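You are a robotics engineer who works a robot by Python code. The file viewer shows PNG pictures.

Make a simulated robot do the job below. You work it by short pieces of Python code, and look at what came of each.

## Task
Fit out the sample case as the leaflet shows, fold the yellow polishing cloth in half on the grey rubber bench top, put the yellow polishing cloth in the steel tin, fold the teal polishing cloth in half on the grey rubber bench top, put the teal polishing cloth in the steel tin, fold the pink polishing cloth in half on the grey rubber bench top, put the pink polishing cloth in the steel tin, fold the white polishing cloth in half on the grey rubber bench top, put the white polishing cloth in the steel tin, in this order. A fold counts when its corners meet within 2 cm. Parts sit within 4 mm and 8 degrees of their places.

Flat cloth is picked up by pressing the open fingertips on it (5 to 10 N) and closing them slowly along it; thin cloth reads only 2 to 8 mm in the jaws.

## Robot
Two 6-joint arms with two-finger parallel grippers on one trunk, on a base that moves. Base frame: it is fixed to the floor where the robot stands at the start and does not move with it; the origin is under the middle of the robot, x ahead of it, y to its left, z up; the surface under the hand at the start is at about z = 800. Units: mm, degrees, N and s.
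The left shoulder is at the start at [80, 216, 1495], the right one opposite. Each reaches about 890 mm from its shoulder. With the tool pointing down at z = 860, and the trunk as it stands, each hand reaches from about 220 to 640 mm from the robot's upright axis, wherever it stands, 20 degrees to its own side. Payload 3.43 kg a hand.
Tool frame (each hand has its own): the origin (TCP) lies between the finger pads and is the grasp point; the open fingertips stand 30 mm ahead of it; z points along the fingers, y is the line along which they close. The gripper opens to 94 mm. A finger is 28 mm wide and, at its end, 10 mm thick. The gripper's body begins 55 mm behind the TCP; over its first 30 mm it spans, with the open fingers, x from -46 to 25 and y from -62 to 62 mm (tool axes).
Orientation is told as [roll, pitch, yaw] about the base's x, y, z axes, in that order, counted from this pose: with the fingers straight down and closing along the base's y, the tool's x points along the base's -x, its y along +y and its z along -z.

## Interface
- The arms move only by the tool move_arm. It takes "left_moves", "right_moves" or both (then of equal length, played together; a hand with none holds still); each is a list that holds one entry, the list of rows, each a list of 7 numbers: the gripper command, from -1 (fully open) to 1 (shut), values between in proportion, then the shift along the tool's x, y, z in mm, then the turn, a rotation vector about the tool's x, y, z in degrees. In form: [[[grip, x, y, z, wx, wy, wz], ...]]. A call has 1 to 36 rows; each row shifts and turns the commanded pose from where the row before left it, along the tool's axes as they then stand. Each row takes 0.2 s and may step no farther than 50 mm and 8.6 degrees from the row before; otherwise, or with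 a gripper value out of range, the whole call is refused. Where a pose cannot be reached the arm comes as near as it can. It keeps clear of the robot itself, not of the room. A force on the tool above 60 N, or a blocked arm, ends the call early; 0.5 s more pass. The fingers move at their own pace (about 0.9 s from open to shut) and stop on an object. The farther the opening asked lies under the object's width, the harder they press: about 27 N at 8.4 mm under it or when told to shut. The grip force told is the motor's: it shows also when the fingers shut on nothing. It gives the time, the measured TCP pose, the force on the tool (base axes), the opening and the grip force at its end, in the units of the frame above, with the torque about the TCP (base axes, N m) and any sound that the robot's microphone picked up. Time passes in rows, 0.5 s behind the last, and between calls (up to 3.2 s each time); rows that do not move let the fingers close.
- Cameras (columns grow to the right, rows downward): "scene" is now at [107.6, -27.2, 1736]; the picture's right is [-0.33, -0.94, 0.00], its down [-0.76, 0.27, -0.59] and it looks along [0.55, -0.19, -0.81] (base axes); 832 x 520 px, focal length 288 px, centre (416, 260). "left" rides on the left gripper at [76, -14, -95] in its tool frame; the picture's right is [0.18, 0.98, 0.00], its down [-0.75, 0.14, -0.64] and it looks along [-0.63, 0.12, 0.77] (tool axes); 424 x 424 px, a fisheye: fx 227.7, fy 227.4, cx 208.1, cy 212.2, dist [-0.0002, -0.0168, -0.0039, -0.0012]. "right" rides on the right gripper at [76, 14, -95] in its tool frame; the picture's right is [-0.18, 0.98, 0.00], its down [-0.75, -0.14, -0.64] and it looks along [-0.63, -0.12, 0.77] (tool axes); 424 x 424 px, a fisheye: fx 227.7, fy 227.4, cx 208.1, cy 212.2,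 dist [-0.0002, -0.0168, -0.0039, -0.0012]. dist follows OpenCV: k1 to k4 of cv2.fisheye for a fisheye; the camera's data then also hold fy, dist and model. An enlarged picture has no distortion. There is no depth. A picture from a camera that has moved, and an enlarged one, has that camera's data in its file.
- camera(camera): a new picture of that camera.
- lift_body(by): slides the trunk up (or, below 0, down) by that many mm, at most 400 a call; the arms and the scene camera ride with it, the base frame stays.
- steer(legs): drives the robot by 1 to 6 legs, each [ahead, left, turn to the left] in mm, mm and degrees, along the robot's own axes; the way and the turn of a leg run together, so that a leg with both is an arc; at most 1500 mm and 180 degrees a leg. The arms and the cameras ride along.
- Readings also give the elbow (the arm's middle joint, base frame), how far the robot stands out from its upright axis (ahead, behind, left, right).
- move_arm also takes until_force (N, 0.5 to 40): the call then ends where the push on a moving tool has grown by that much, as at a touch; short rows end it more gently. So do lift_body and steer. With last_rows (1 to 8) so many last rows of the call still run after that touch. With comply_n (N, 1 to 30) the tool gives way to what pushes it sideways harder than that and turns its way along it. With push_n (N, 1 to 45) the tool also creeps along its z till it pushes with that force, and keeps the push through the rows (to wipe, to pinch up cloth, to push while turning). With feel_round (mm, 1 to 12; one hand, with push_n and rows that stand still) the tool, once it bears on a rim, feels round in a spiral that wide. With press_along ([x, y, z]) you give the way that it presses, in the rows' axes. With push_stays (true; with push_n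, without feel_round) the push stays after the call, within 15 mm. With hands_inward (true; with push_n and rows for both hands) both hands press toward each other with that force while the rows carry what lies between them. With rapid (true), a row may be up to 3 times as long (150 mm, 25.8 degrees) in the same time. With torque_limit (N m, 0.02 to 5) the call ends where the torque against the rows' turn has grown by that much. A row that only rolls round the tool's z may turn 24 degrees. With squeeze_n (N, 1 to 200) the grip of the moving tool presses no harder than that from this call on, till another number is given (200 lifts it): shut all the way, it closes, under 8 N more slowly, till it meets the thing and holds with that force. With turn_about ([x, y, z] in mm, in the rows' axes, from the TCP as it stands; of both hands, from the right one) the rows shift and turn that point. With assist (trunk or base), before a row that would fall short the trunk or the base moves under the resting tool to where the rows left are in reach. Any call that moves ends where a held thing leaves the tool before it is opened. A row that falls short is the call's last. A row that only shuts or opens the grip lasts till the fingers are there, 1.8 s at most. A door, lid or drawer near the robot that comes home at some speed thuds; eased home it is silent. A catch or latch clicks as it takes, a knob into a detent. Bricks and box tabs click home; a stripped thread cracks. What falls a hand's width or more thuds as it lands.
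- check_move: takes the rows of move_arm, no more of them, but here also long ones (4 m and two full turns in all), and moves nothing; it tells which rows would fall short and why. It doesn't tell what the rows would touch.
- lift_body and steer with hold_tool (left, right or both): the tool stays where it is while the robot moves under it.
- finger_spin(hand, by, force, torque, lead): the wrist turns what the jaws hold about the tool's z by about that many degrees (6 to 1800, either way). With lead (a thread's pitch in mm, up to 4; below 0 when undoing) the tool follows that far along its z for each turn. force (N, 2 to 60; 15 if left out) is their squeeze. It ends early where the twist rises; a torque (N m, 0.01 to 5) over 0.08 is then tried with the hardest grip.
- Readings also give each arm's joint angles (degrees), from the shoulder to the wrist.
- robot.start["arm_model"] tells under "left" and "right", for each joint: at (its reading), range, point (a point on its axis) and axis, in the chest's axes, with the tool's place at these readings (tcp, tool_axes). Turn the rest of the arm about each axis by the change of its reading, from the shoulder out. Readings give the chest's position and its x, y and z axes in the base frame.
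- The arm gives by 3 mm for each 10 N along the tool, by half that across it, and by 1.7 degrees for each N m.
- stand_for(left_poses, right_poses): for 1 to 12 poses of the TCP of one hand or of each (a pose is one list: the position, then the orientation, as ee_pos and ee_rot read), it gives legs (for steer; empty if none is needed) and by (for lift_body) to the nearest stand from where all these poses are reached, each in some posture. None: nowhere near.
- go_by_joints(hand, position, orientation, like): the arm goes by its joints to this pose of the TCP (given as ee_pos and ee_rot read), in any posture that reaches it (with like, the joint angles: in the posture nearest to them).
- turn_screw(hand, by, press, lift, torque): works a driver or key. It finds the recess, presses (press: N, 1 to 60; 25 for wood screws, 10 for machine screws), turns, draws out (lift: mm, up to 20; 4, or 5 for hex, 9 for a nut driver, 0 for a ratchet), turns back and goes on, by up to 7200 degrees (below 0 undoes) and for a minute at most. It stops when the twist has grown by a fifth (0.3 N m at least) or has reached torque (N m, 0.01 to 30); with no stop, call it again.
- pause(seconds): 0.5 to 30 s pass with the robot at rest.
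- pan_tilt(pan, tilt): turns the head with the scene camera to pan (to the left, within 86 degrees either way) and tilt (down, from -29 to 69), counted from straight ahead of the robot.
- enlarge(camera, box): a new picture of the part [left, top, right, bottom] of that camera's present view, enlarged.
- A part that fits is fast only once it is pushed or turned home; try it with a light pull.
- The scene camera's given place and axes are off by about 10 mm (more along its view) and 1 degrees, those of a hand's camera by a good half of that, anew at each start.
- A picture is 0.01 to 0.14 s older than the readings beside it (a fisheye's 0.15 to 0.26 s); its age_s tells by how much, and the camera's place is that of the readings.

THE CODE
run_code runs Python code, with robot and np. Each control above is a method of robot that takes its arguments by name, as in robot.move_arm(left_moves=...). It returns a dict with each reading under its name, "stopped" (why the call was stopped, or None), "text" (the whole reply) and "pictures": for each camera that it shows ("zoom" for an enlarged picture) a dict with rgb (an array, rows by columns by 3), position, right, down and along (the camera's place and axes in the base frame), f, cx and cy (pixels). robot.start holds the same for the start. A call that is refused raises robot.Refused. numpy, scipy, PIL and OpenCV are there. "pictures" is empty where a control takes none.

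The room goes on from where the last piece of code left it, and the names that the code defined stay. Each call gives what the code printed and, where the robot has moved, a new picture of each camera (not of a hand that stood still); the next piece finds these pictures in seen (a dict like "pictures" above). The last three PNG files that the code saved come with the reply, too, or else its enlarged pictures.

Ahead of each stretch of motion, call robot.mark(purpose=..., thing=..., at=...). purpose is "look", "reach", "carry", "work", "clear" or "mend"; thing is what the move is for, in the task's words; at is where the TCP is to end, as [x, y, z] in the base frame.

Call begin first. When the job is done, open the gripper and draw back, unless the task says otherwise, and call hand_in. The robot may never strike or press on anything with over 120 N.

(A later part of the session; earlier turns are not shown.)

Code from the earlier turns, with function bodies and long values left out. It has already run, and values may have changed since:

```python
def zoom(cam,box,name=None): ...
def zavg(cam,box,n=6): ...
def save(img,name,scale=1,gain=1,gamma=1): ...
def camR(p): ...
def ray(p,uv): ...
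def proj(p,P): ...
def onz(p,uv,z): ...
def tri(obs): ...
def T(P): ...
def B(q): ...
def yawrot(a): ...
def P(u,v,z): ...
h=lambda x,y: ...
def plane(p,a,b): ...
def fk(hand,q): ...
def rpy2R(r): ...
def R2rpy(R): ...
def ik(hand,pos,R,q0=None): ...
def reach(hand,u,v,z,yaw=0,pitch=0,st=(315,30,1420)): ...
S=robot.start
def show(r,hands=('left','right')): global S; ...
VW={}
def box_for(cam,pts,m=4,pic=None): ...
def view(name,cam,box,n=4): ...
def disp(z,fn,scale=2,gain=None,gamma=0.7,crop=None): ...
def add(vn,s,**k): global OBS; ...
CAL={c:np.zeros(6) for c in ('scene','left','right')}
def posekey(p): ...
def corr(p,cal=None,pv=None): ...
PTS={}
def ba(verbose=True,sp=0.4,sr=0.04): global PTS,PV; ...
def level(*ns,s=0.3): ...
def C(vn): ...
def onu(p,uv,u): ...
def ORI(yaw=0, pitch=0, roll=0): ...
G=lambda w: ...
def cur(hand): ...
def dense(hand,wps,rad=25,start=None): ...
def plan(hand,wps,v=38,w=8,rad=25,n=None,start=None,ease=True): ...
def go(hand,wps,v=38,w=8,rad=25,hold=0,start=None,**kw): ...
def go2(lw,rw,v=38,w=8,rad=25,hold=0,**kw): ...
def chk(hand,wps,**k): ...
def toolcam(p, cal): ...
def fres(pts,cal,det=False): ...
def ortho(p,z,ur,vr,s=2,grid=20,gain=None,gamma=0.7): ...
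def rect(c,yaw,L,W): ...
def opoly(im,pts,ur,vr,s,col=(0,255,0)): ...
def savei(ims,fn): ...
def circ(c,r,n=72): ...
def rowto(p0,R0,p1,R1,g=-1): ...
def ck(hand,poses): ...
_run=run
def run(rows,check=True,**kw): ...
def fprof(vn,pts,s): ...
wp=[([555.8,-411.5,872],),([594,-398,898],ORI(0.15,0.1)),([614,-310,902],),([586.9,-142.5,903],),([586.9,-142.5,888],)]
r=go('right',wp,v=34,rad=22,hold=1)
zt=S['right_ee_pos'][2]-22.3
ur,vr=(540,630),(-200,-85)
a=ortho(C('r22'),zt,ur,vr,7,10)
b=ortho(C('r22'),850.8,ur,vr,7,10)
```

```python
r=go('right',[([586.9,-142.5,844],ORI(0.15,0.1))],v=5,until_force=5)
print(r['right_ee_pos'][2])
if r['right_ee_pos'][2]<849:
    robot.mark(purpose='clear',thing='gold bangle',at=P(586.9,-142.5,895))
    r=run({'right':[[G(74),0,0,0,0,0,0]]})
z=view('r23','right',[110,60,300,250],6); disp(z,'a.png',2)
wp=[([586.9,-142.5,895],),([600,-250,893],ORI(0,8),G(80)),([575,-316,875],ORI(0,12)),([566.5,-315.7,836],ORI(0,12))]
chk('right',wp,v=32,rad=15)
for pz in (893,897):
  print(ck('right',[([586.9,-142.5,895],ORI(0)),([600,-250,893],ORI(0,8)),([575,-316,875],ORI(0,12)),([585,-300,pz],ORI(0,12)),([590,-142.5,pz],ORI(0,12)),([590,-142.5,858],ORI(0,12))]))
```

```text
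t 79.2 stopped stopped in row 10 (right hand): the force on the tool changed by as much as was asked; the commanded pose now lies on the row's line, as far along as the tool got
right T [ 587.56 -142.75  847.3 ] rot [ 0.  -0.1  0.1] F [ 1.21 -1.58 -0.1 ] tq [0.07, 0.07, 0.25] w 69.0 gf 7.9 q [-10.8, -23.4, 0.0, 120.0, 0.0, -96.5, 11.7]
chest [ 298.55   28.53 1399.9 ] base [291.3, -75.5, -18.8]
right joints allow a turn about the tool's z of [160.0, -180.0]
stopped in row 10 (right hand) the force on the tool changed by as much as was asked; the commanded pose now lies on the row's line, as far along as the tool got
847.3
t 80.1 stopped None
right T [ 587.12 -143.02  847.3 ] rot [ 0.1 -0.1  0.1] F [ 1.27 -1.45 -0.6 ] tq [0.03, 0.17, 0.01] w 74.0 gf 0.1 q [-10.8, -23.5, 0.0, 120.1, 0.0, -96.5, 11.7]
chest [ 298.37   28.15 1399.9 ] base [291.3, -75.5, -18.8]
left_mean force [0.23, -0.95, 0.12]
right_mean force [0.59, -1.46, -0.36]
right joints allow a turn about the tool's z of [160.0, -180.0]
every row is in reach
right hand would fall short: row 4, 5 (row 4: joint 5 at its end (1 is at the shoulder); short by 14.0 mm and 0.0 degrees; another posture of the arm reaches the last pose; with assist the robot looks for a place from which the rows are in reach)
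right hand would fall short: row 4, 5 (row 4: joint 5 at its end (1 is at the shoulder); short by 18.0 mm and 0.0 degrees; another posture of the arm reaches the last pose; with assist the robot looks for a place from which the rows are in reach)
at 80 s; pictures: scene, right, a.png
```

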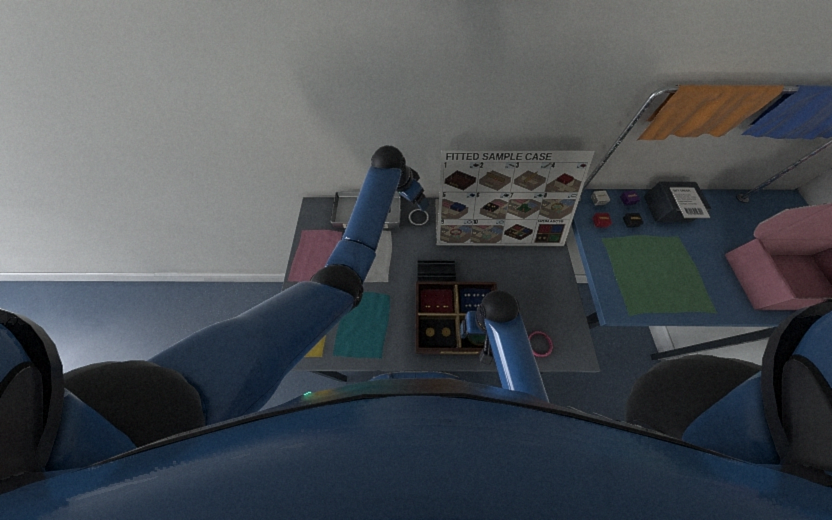

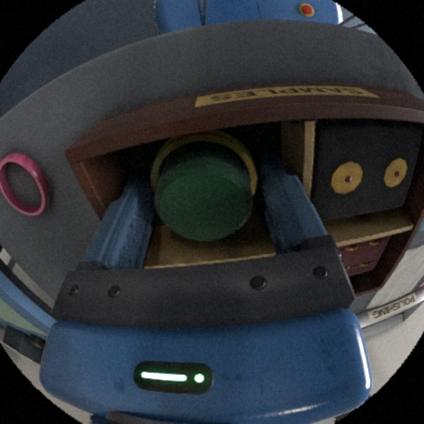

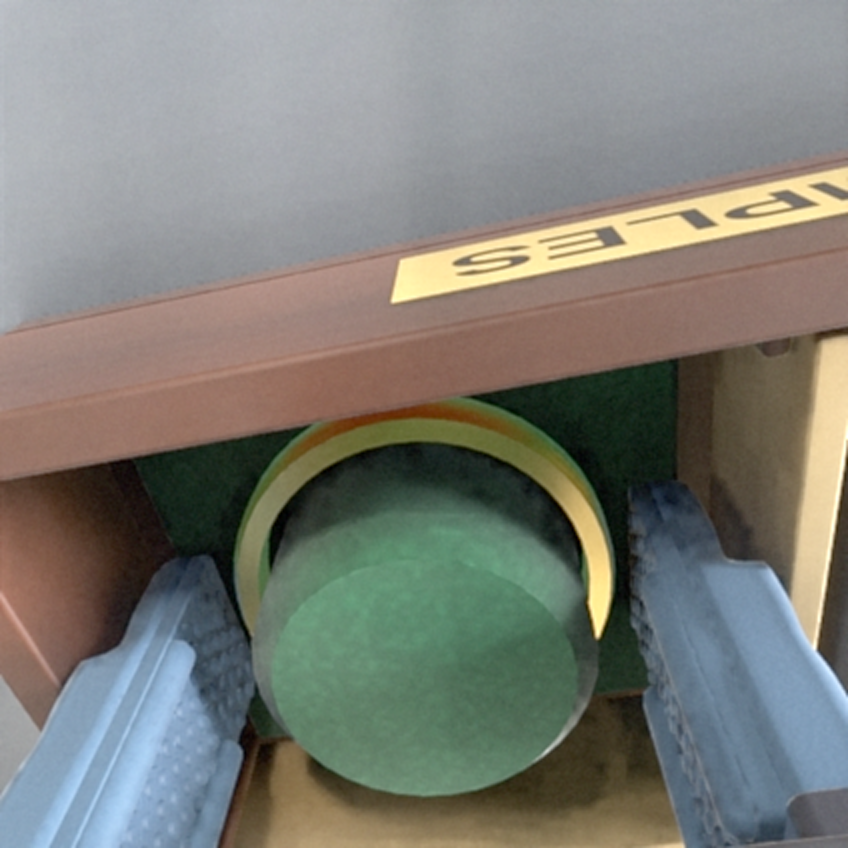

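```python
for th,off in ((7,5),(8,3),(8,4),(9,2)):
    du=26*np.sin(np.radians(th))+off
    print(th,off,ck('right',[([587,-142.5,895],ORI(0)),([595,-250,894],ORI(0,5)),([561.6+du,-315.7,870],ORI(0,th)),([561.6+du,-315.7,835],ORI(0,th)),([561.6+du,-315.7,870],ORI(0,th)),([590,-270,893],ORI(0,th)),([586+du,-142.5,893],ORI(0,th)),([586+du,-142.5,858],ORI(0,th))]))
z=view('s23','scene',[520,322,600,368],2)
ur,vr=(515,605),(-360,-270)
ims=[]
for v in ('r21','s19'): pass
a=ortho(C('r20'),812,ur,vr,5,10)
z=view('r23b','right',[0,120,90,240],4)
a=ortho(C('r23b'),812,ur,vr,7,10); opoly(a,circ((561.6,-315.7),33.5),ur,vr,7,(255,255,0)); savei([a],'a.png')
```

```text
7 5 every row is in reach
8 3 every row is in reach
8 4 every row is in reach
9 2 every row is in reach
at 80 s; pictures: scene, a.png
```

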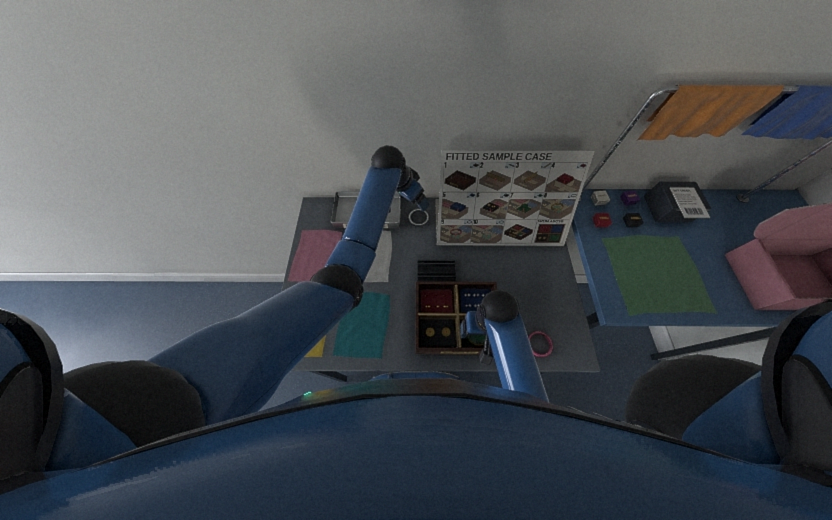

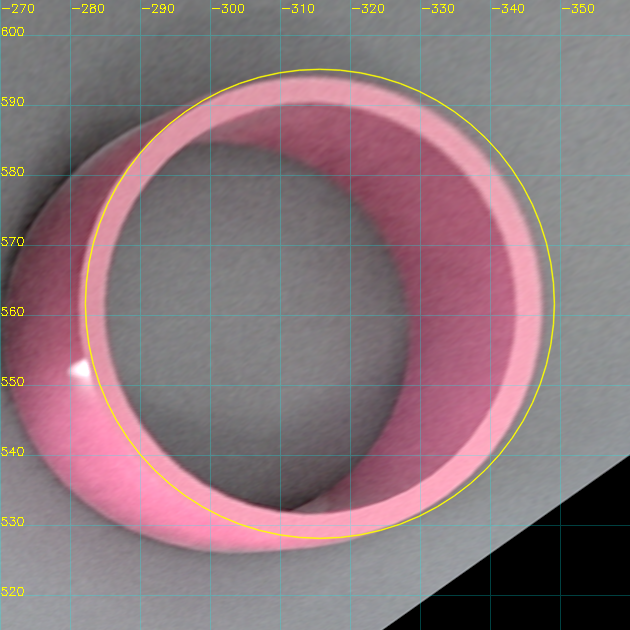

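```python
robot.mark(purpose='reach',thing='pink bangle',at=P(568.8,-315.5,835))
wp=[([587.1,-142.8,899],),([595,-250,894],ORI(0,5),G(80)),([569.5,-315.5,872],ORI(0,8)),([568.8,-315.5,835],ORI(0,8))]
r=go('right',wp,v=32,rad=12)
assert abs(r['right_ee_pos'][2]-835)<2
r=run({'right':[[1,0,0,0,0,0,0]]},squeeze_n=10)
z=view('r24','right',[110,60,300,250],6)
z=view('s24','scene',[405,275,515,365],6); disp(z,'b.png',1.5)
ur,vr=(515,605),(-360,-270)
a=ortho(C('r24'),812,ur,vr,7,10); opoly(a,circ((561.2,-315.5),33.4),ur,vr,7,(255,255,0)); savei([a],'a.png')
```

```text
t 82.4 stopped None
right T [ 568.54 -315.05  835.1 ] rot [0.1 8.  0. ] F [ 0.21 -1.73  1.2 ] tq [-0.06, -0.05, 0.25] w 79.0 gf 0.1 q [32.1, -16.6, 0.0, 112.6, -4.1, -102.8, -31.7]
chest [ 298.07   28.67 1399.9 ] base [291.3, -75.5, -18.8]
right joints allow a turn about the tool's z of [200.0, -140.0]
t 84.1 stopped None
right T [ 568.61 -315.24  835.5 ] rot [0.1 8.  0. ] F [-0.28 -2.44  2.1 ] tq [0.24, -0.15, 0.18] w 68.9 gf 8.2 q [32.1, -16.6, 0.0, 112.6, -4.1, -102.9, -31.7]
chest [ 298.1    28.58 1399.9 ] base [291.3, -75.5, -18.8]
left_mean force [0.35, -1.0, 0.11]
right_mean force [-0.56, -1.9, 1.39]
right joints allow a turn about the tool's z of [200.0, -140.0]
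at 84 s; pictures: scene, right, b.png, a.png
```

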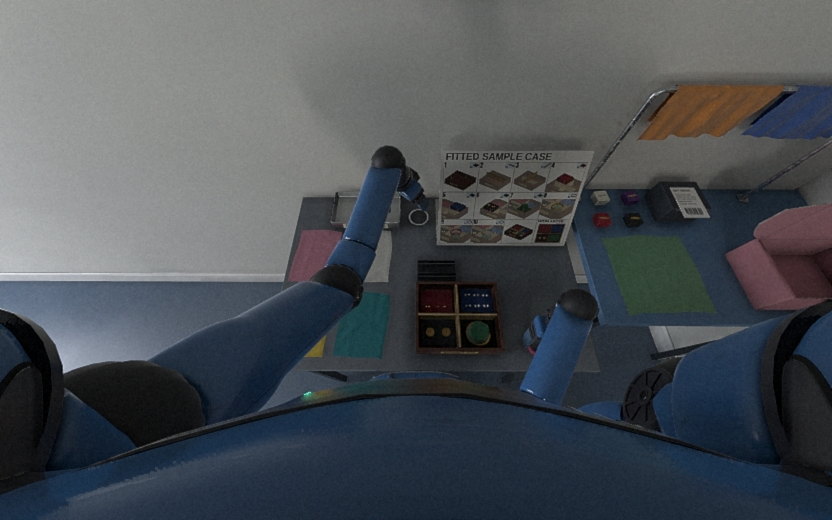

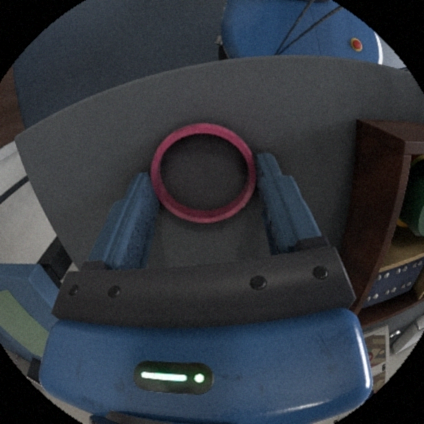

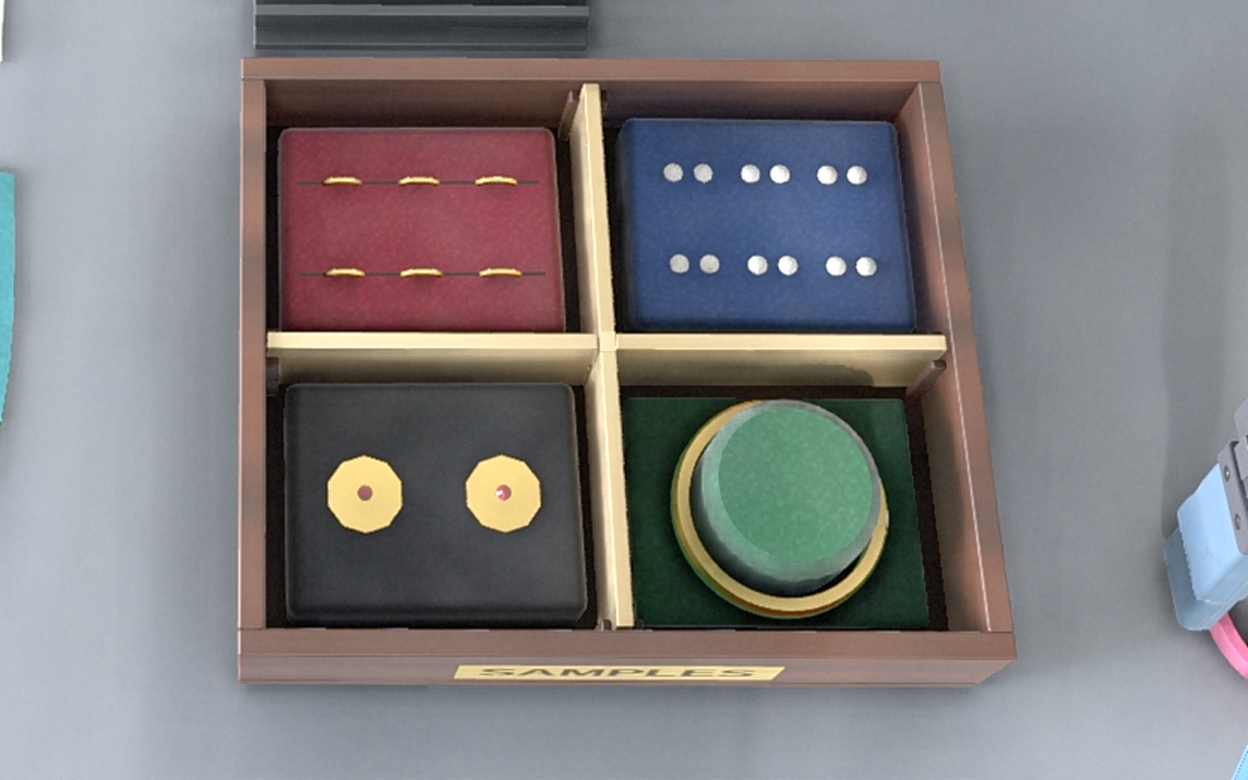

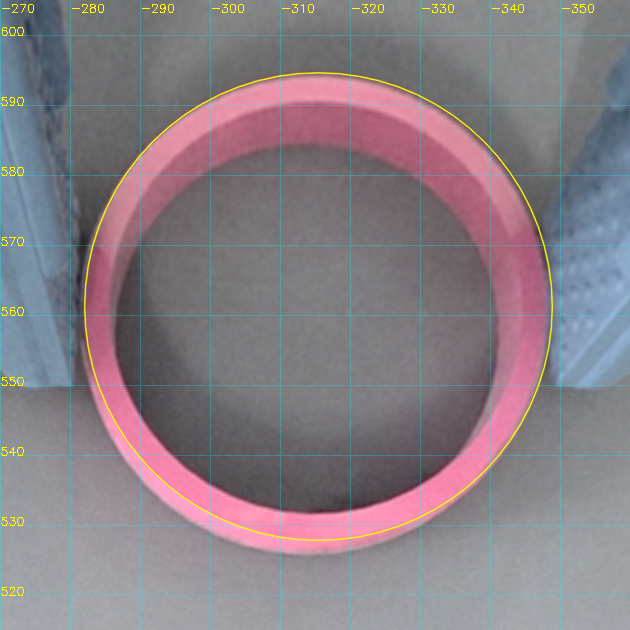

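```python
robot.mark(purpose='carry',thing='pink bangle',at=P(593.3,-142.5,858))
wp=[([569,-315.3,872],),([592,-280,896],),([593.3,-142.5,896],ORI(0.1,8)),([593.3,-142.5,888.5],)]
r=go('right',wp,v=30,rad=14,hold=1)
z=view('r25','right',[110,60,300,250],6)
zt=S['right_ee_pos'][2]-23.5
ur,vr=(540,630),(-200,-85)
a=ortho(C('r25'),zt,ur,vr,7,10); opoly(a,circ((585.9,-142.3),33.4),ur,vr,7,(255,255,0))
b=ortho(C('r25'),850.8,ur,vr,7,10); opoly(b,circ((585.9,-142.3),23.7),ur,vr,7,(255,0,0)); savei([a,b],'a.png')
```

```text
t 86.3 stopped None
right T [ 592.85 -141.79  887.9 ] rot [-0.1  7.9 -0.1] F [-0.04 -0.76 -0.8 ] tq [0.06, -0.22, 0.33] w 68.9 gf 8.5 q [-9.5, -17.3, 0.0, 122.7, 1.4, -113.1, 11.0]
chest [ 298.32   28.56 1399.9 ] base [291.3, -75.5, -18.8]
right joints allow a turn about the tool's z of [160.0, -180.0]
at 86 s; pictures: scene, right, a.png
```

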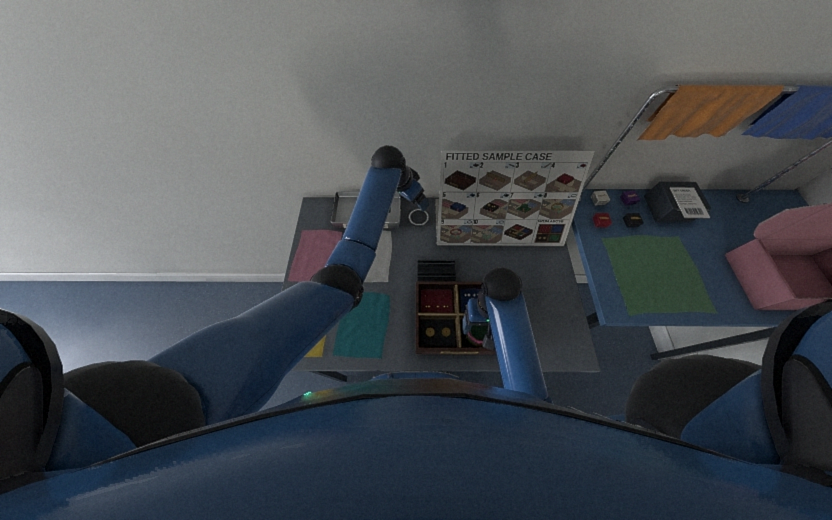

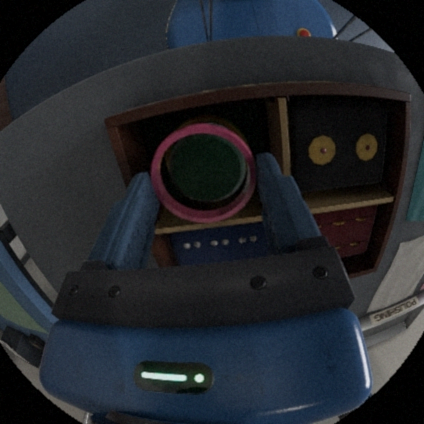

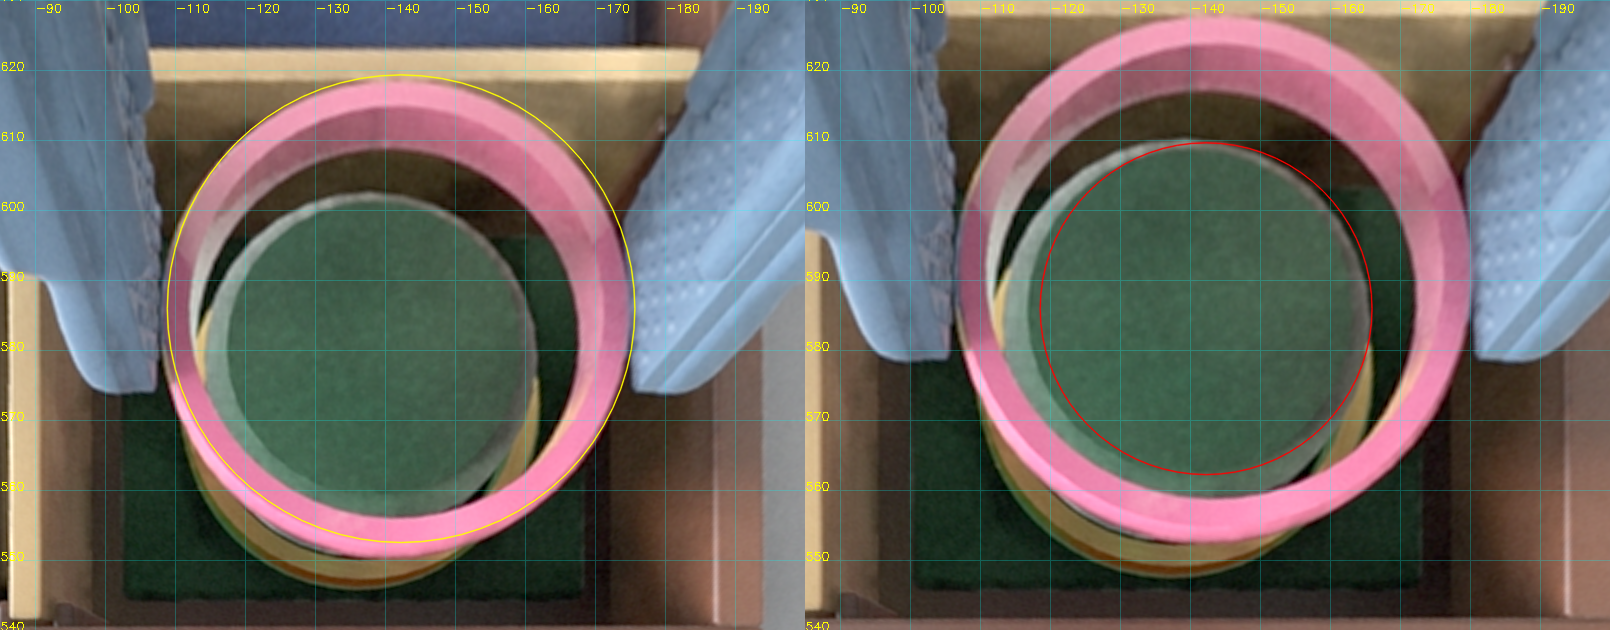

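```python
r=go('right',[([593.5,-141.5,884],),([593.5,-141.7,855],)],v=5,rad=0,until_force=5)
if r['right_ee_pos'][2]<861:
    robot.mark(purpose='clear',thing='pink bangle',at=P(680,-330,960))
    r=run({'right':[[G(74),0,0,0,0,0,0]]})
z=view('r26','right',[110,60,300,250],6); disp(z,'a.png',2)
for H in (1400,1360,1340):
    print(H,[reach('left',986.7,26.9,836.5,-42,-22,st=(298.3,28.5,H)),reach('left',586,-142,900,-25,-22,st=(298.3,28.5,H)),reach('right',800,-300,960,0,-20,st=(298.3,28.5,H))])
print(ck('left',[([986.7,26.9,836.5],ORI(-42,-22))]))
for th in (26,28,30,32): print(th,ck('left',[([986,27.5,837],ORI(-38,-th))]))
```

```text
t 88.5 stopped stopped in row 8 (right hand): the force on the tool changed by as much as was asked; the commanded pose now lies on the row's line, as far along as the tool got
right T [ 594.25 -142.13  859.2 ] rot [-0.1  7.9  0. ] F [ 0.53 -0.87  1.1 ] tq [0.0, 0.11, 0.29] w 69.0 gf 8.9 q [-9.4, -17.6, 0.0, 117.7, 1.4, -107.8, 10.7]
chest [ 298.2    28.61 1399.9 ] base [291.3, -75.5, -18.8]
right joints allow a turn about the tool's z of [160.0, -180.0]
stopped in row 8 (right hand) the force on the tool changed by as much as was asked; the commanded pose now lies on the row's line, as far along as the tool got
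t 89.2 stopped None
right T [ 593.39 -142.12  858.9 ] rot [-0.1  7.9  0. ] F [ 0.38 -1.03  0.2 ] tq [0.07, 0.06, 0.26] w 74.0 gf 0.0 q [-9.4, -17.8, 0.0, 117.7, 1.4, -107.7, 10.7]
chest [ 298.23   28.52 1399.9 ] base [291.3, -75.5, -18.8]
left_mean force [0.33, -0.95, 0.09]
right_mean force [0.16, -1.15, 0.73]
right joints allow a turn about the tool's z of [160.0, -180.0]
1400 [(array([-17.,  51.,   0.,  12.,  13., -44., -33.]), np.float64(2.2)), (array([-69.,   4.,   0., 101., -15., -89.,  42.]), np.float64(0.0)), (array([ 18.,   5.,   0., 112.,   6., -98., -16.]), np.float64(0.0))]
1360 [(array([-17.,  42.,   0.,  39.,  11., -61., -29.]), np.float64(0.0)), (array([-69.,   6.,   0., 107., -15., -96.,  40.]), np.float64(0.0)), (array([  18.,    8.,    0.,  116.,    6., -105.,  -15.]), np.float64(0.0))]
1340 [(array([-17.,  40.,   0.,  46.,  10., -66., -28.]), np.float64(0.0)), (array([-69.,   7.,   0., 109., -15., -99.,  39.]), np.float64(0.0)), (array([  18.,    9.,    0.,  118.,    6., -108.,  -15.]), np.float64(0.0))]
left hand would fall short: row 1 (row 1: the arm is stretched; short by 7.0 mm and 0.0 degrees; the last pose is in reach with the trunk moved by -150.0 mm; with assist the robot looks for a place from which the rows are in reach)
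26 every row is in reach
28 every row is in reach
30 every row is in reach
32 every row is in reach
at 89 s; pictures: scene, right, a.png
```

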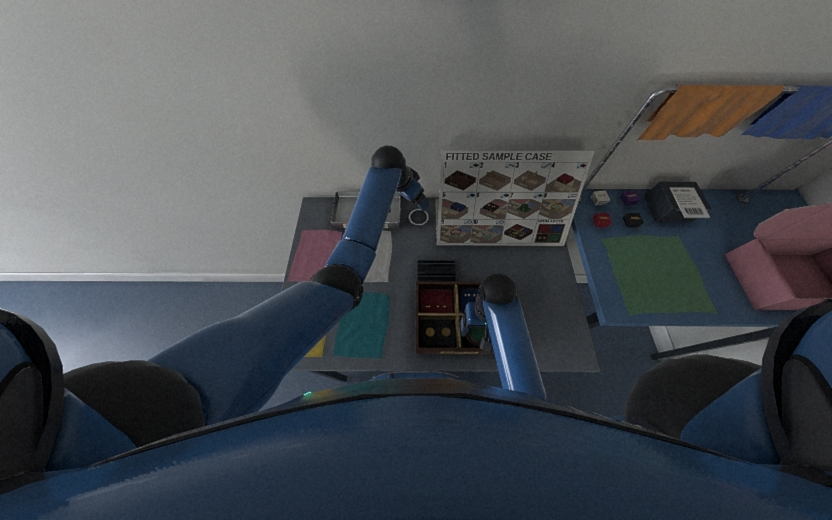

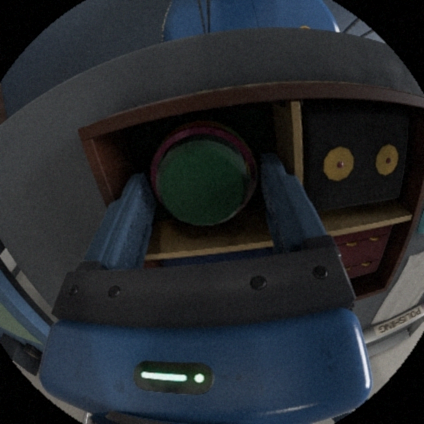

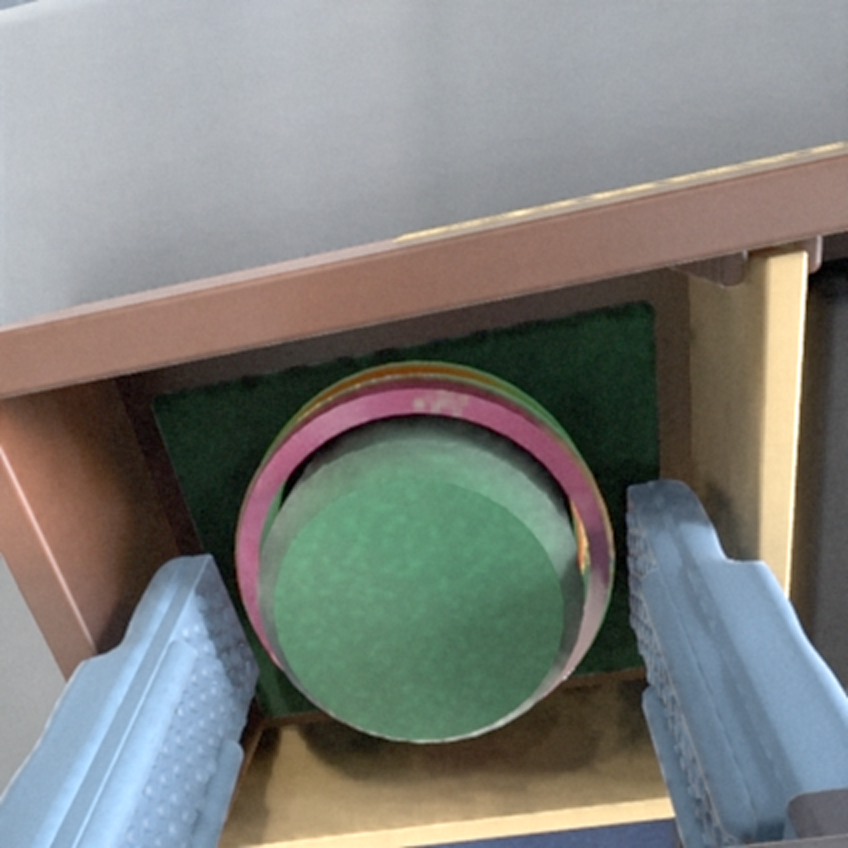

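```python
Rs=ORI(-38,-27)
lw=[([976,35,875],Rs),([984.7,28.2,836.7],Rs)]
rw=[([593.4,-142.1,896],ORI(0,6)),([700,-330,925],ORI(0,0))]
robot.mark(purpose='reach',thing='silver bangle',at=P(984.7,28.2,836.7))
r=go2(lw,rw,v=30,rad=12,hold=1)
z=view('l27','left',[110,60,310,250],6)
ur,vr=(940,1035),(-25,100)
a=ortho(C('l27'),812,ur,vr,6,10); opoly(a,circ((988.3,25.4),33.4),ur,vr,6,(255,0,0)); savei([a],'a.png')
z=view('s27','scene',[405,275,515,365],6); disp(z,'b.png',1.5)
for yw in (-15,-22,-30):
    print(yw,ck('left',[([970,40,905],Rs),([700,-60,905],ORI(yw,-27)),([582,-140,900],ORI(yw,-27)),([582,-140,869],ORI(yw,-27))]))
```

```text
t 91.8 stopped None
left T [984.01  28.47 837.3 ] rot [ -0.1 -26.8 -37.9] F [ 0.85 -0.01  1.1 ] tq [0.04, 0.14, -0.09] w 78.4 gf 0.1 q [-17.6, 42.3, 0.0, 29.2, 13.1, -47.0, -28.2]
right T [ 700.32 -329.76  925.5 ] rot [0.  0.2 0. ] F [ 0.11 -0.6  -0.1 ] tq [0.11, -0.03, -0.04] w 74.0 gf 0.1 q [25.2, 1.2, 0.0, 112.2, -0.1, -113.6, -24.3]
chest [ 297.91   28.83 1399.9 ] base [291.3, -75.5, -18.8]
left joints allow a turn about the tool's z of [140.0, -200.0]
right joints allow a turn about the tool's z of [190.0, -140.0]
-15 left hand would fall short: row 3, 4 (row 3: the arm would meet the robot's body; short by 106.0 mm and 0.0 degrees; no clear posture reaches the last pose from here; it does with the base -71.0 mm ahead and -71.0 to the left; it does with the tool turned by [-3.0, 28.0, -10.0] degrees about the base axes; with assist the robot looks for a place from which the rows are in reach)
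-22 left hand would fall short: row 3, 4 (row 3: the arm would meet the robot's body; short by 77.0 mm and 0.0 degrees; no clear posture reaches the last pose from here; it does with the base -71.0 mm ahead and -71.0 to the left; it does with the tool turned by [-20.0, 18.0, -14.0] degrees about the base axes; with assist the robot looks for a place from which the rows are in reach)
-30 left hand would fall short: row 3, 4 (row 3: the arm would meet the robot's body; short by 65.0 mm and 0.0 degrees; no clear posture reaches the last pose from here; it does with the base -100.0 mm ahead and 0.0 to the left; it does with the tool turned by [-17.0, 20.0, -14.0] degrees about the base axes; with assist the robot looks for a place from which the rows are in reach)
at 92 s; pictures: scene, right, left, a.png, b.png
```

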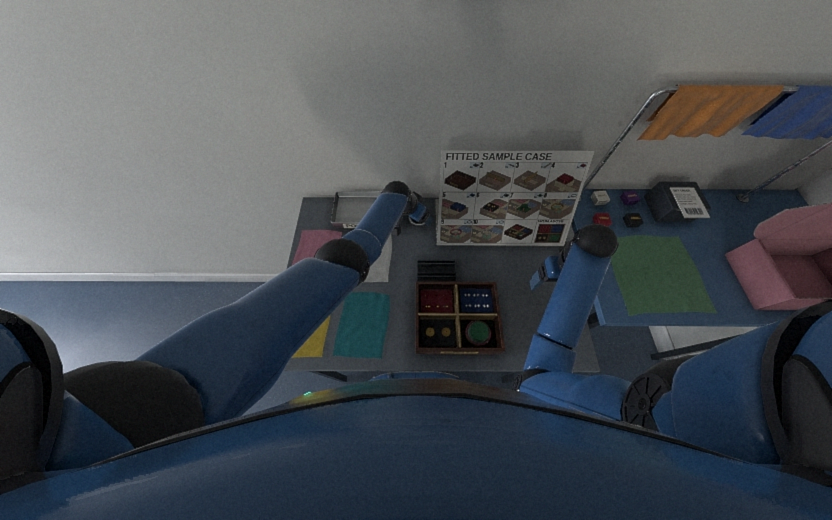

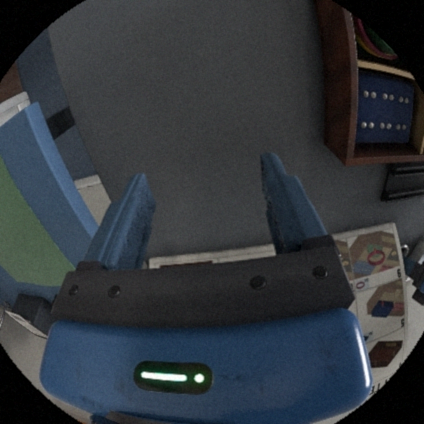

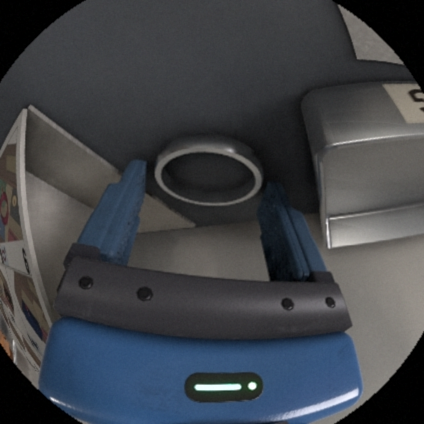

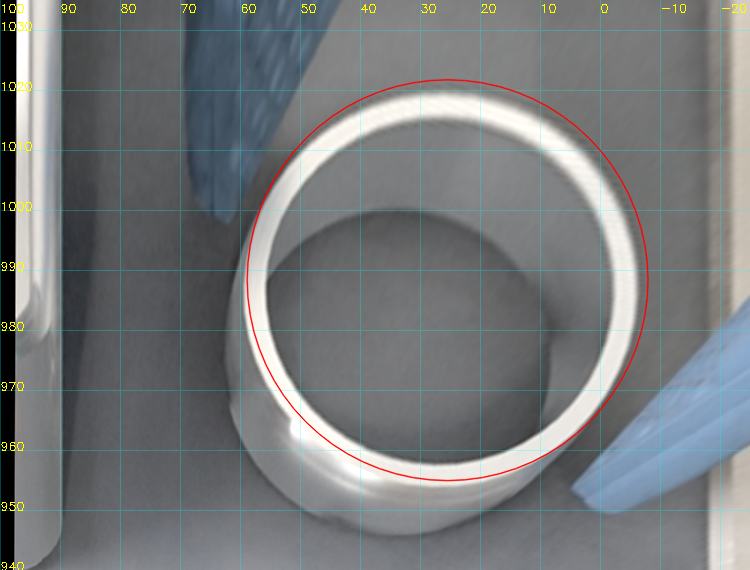

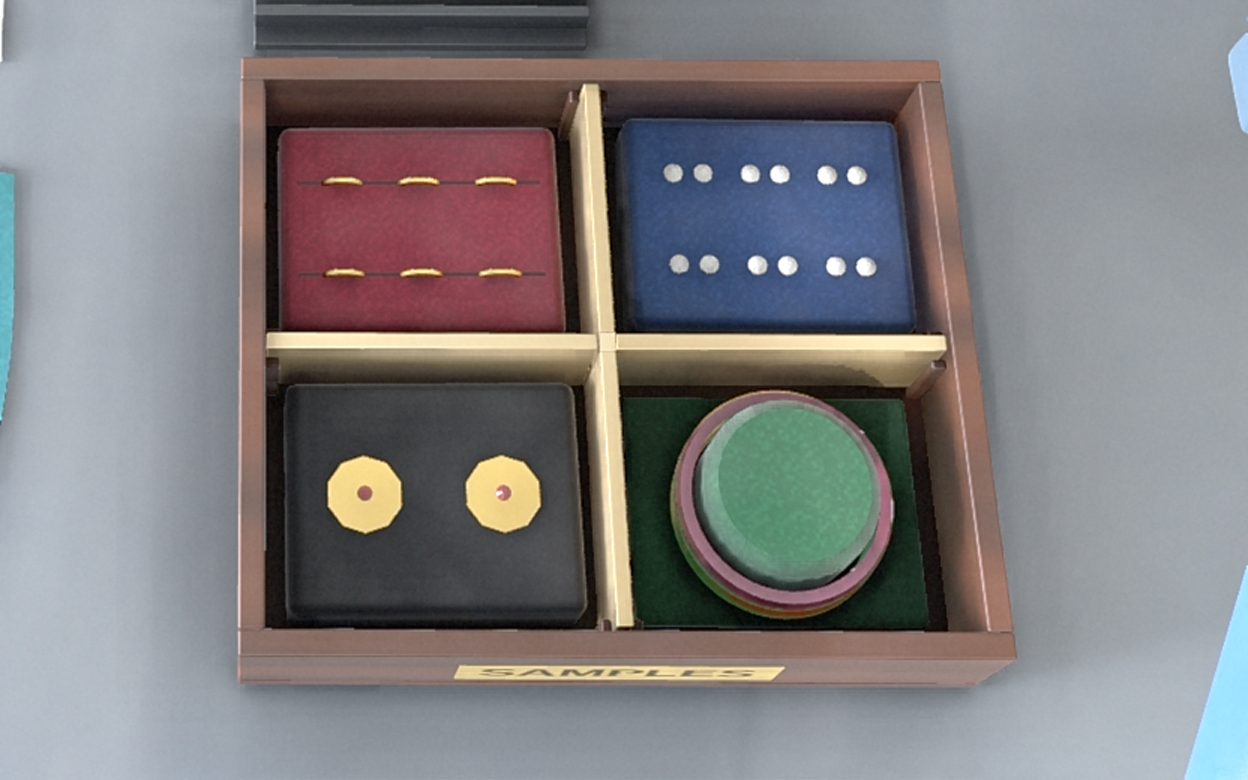

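```python
r=run({'left':[[1,0,0,0,0,0,0]]},squeeze_n=12)
assert 64<r['left_gripper_width']<72
zg=r['left_ee_pos'][2]; pg=T(r['left_ee_pos'])
robot.mark(purpose='carry',thing='silver bangle',at=P(582,-141,870))
r=go('left',[([977,34,885],),([850,10,908],ORI(-28,-27))],v=32,rad=18,hold=1)
z=view('l28','left',[110,60,310,250],6)
zt=812+r['left_ee_pos'][2]-zg
p=T(r['left_ee_pos']); ur,vr=(p[0]-45,p[0]+50),(p[1]-55,p[1]+55)
cc=p[:2]+4.6*np.array([np.cos(np.radians(-28)),np.sin(np.radians(-28))])
a=ortho(C('l28'),zt,ur,vr,6,10); opoly(a,circ(cc,33.4),ur,vr,6,(255,0,0)); savei([a],'a.png')
```

```text
t 92.9 stopped None
left T [984.45  28.42 837.2 ] rot [ -0.1 -26.8 -37.9] F [0.08 0.67 1.9 ] tq [0.17, 0.08, -0.06] w 67.8 gf 10.2 q [-17.5, 42.5, 0.0, 28.7, 13.1, -46.8, -28.2]
chest [ 297.91   28.51 1399.9 ] base [291.3, -75.5, -18.8]
left_mean force [0.93, 0.26, 1.16]
right_mean force [-0.05, -0.67, -0.07]
left joints allow a turn about the tool's z of [140.0, -200.0]
t 95.0 stopped None
left T [850.18  10.51 907.  ] rot [ -0.2 -27.1 -27.7] F [ 1.12 -0.44  1.2 ] tq [0.19, 0.21, -0.12] w 67.7 gf 9.5 q [-26.9, 13.2, 0.0, 89.6, 1.1, -75.7, -1.9]
chest [ 298.68   28.47 1399.9 ] base [291.3, -75.5, -18.8]
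left joints allow a turn about the tool's z of [170.0, -170.0]
at 95 s; pictures: scene, left, a.png
```

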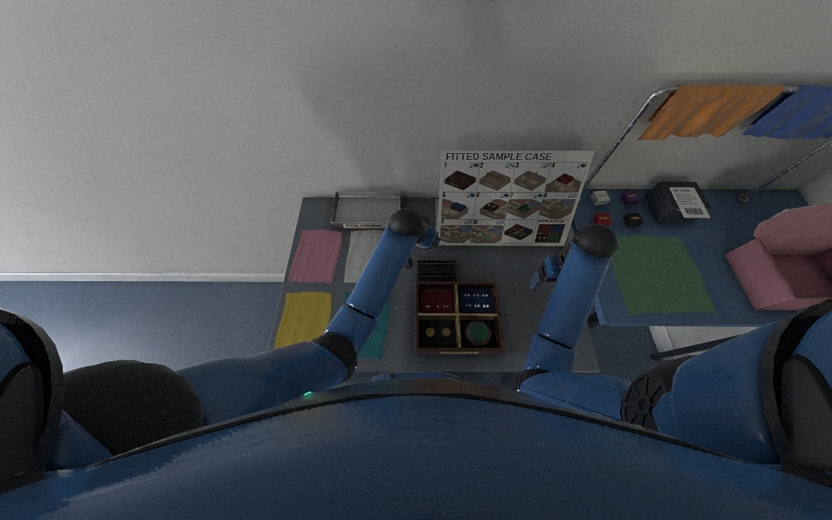

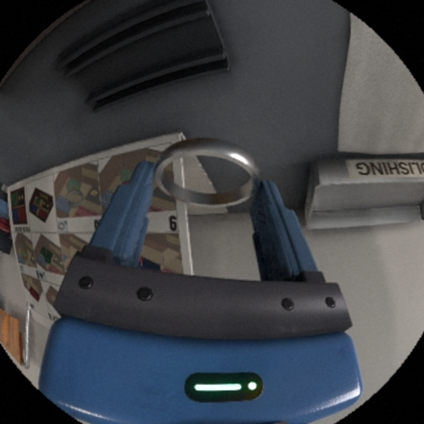

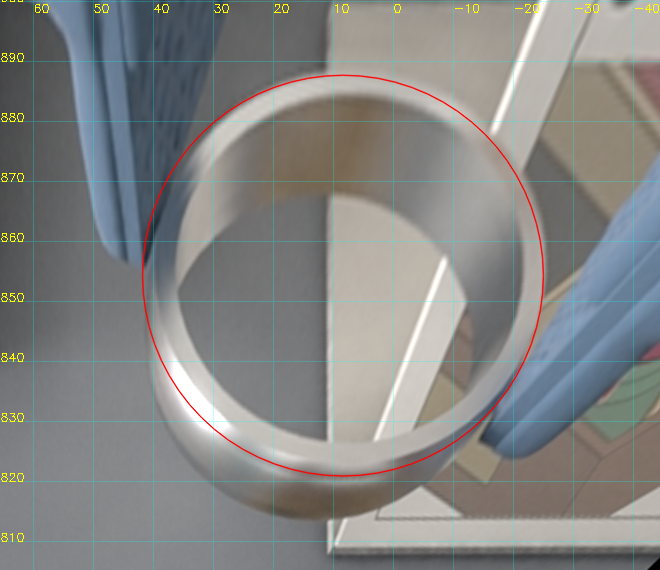

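```python
for nm,(u,v) in dict(teal=(535,192),teal2=(550,192),yel=(535,358),yel2=(610,358),tealc=(615,190)).items():
    for yw in (90,-90):
        t=ck('left',[([700,v,900],ORI(yw/2)),([700,v,880],ORI(yw)),([u,v,880],ORI(yw)),([u,v,832],ORI(yw))])
        print(nm,yw,t[:110])
r=robot.steer(legs=[[-125,0,0]]); show(r)
z=view('s29','scene',[385,240,515,340],6); disp(z,'a.png',2)
for yw in (-10,-15,-22):
    print(yw,ck('left',[([582,-140,903],ORI(yw,-27)),([582,-140,869],ORI(yw,-27))]))
```

```text
teal 90 every row is in reach
teal -90 every row is in reach
teal2 90 every row is in reach
teal2 -90 every row is in reach
yel 90 left hand would fall short: row 3, 4 (row 3: the arm would meet the robot's body; short by 44.0 mm and 0.0 deg
yel -90 left hand would fall short: row 3, 4 (row 3: the arm would meet the robot's body; short by 44.0 mm and 0.0 deg
yel2 90 every row is in reach
yel2 -90 every row is in reach
tealc 90 every row is in reach
tealc -90 every row is in reach
t 96.8 stopped None
left T [729.04   8.56 907.3 ] rot [ -0.2 -27.2 -27.8] F [ 1.09 -1.52  2.  ] tq [0.35, 0.11, -0.09] w 67.7 gf 9.7 q [-26.9, 13.2, 0.0, 89.6, 1.1, -75.6, -1.9]
right T [ 579.59 -331.67  925.5 ] rot [-0.1  0.2  0. ] F [ 0.98 -1.24 -0.7 ] tq [-0.05, -0.05, 0.02] w 74.0 gf 0.0 q [25.2, 1.1, 0.0, 112.3, -0.1, -113.5, -24.3]
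chest [ 177.28   26.64 1399.9 ] base [175.7, -35.8, -19.0]
-10 left hand would fall short: row 1, 2 (row 1: the arm would meet the robot's body; short by 9.0 mm and 1.0 degrees; no clear posture reaches the last pose from here; it does with the base -100.0 mm ahead and 0.0 to the left; it does with the tool turned by [-12.0, 7.0, -7.0] degrees about the base axes; with assist the robot looks for a place from which the rows are in reach)
-15 left hand would fall short: row 1, 2 (row 1: the arm would meet the robot's body; short by 4.0 mm and 0.0 degrees; no clear posture reaches the last pose from here; it does with the base -71.0 mm ahead and 71.0 to the left; it does with the tool turned by [-11.0, 8.0, -7.0] degrees about the base axes; with assist the robot looks for a place from which the rows are in reach)
-22 every row is in reach
at 97 s; pictures: scene, right, left, a.png
```

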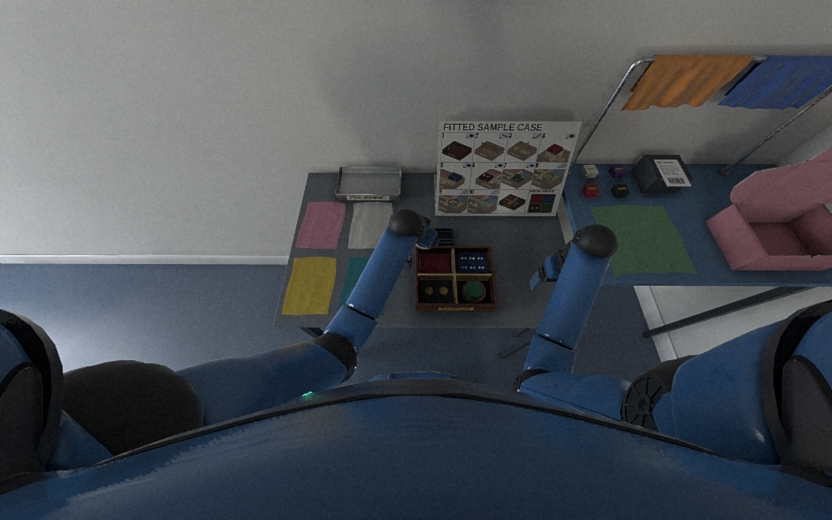

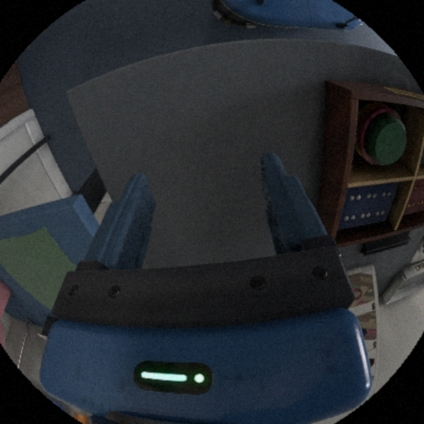

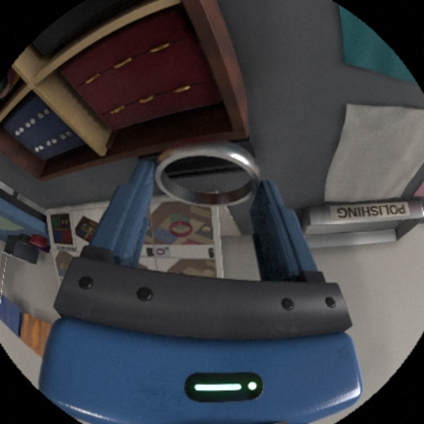

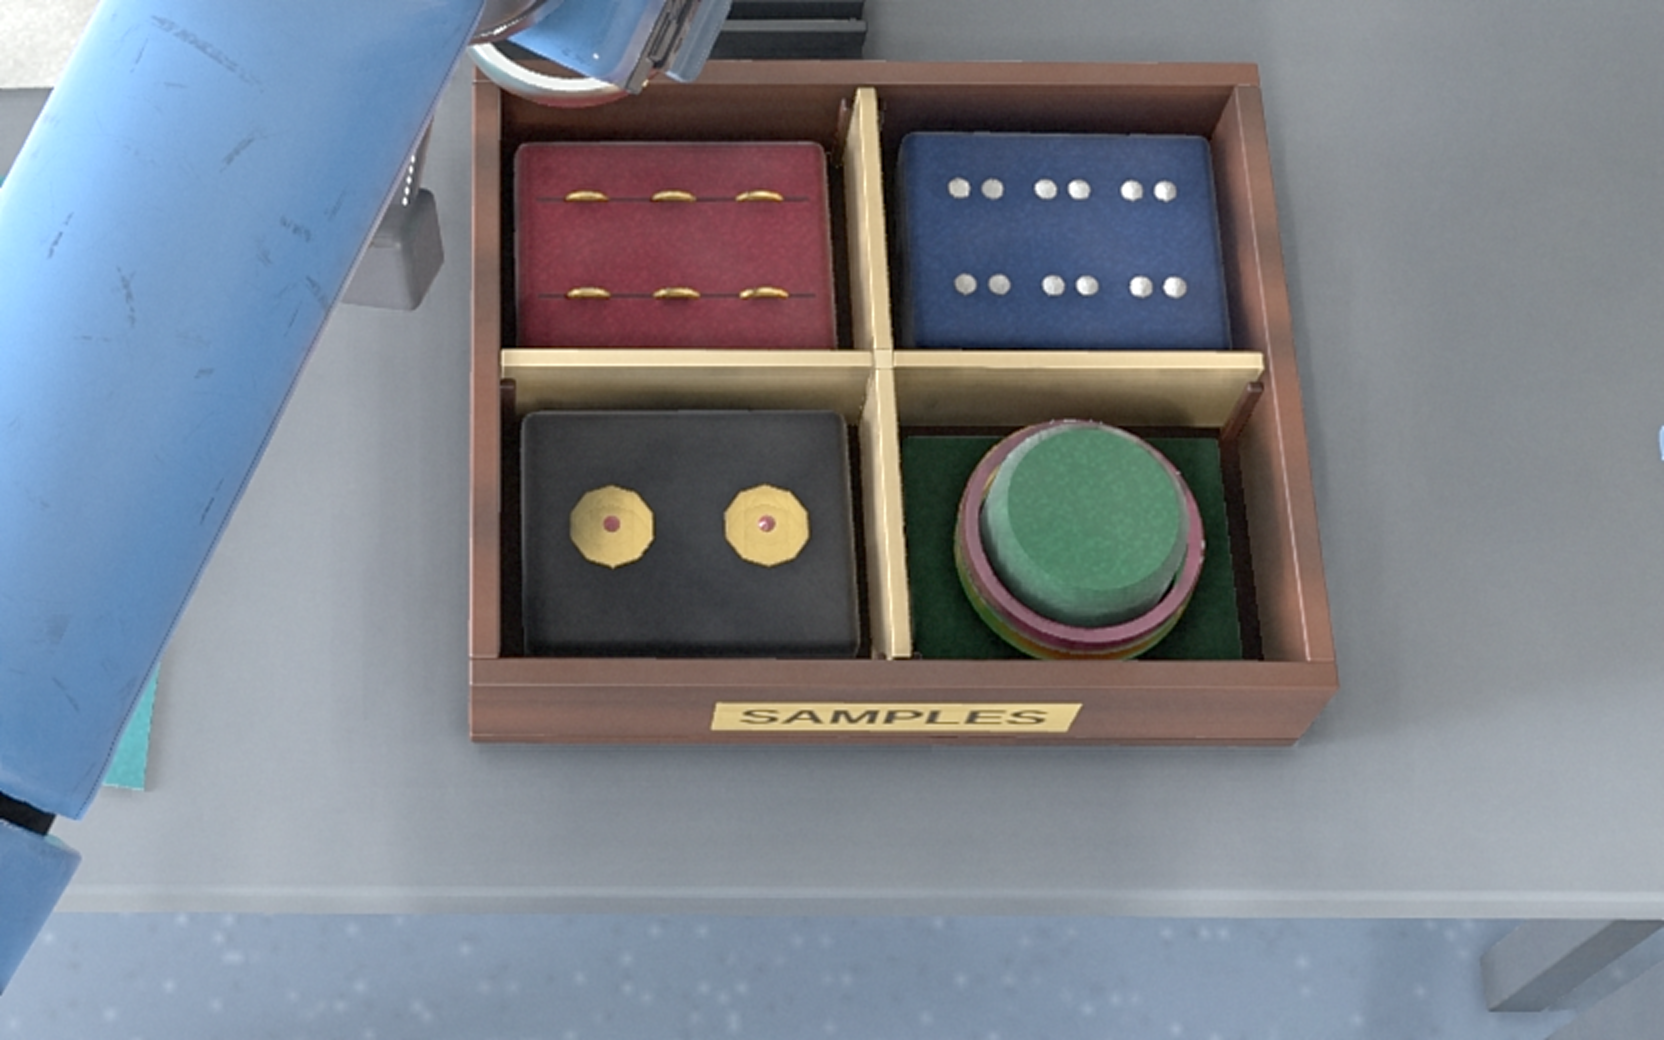

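```python
c=C('s29')
obs={'iBR':(1235,85),'iFL':(498,658),'iFR':(1309,661),'cFL':(470,684),'cFR':(1338,688),'cBR':(1256,64)}
for n,q in obs.items(): print(n,T(onz(c,np.array(q)/2,852.4))-T(PTS[n]))
print('post',T(onz(c,(1093/2,508/2),851)))
z=view('l29','left',[140,115,280,230],8); disp(z,'a.png',3)
z=view('s29b','scene',[400,205,460,260],6); disp(z,'b.png',2)
```

```text
iBR [1.65 0.33 0.08]
iFL [1.3  0.03 0.04]
iFR [1.66 0.18 0.02]
cFL [ 1.72 -0.03  0.12]
cFR [1.77 0.47 0.1 ]
cBR [ 0.97  0.8  -0.05]
post [ 587.85 -141.76  851.  ]
at 97 s; pictures: a.png, b.png
```

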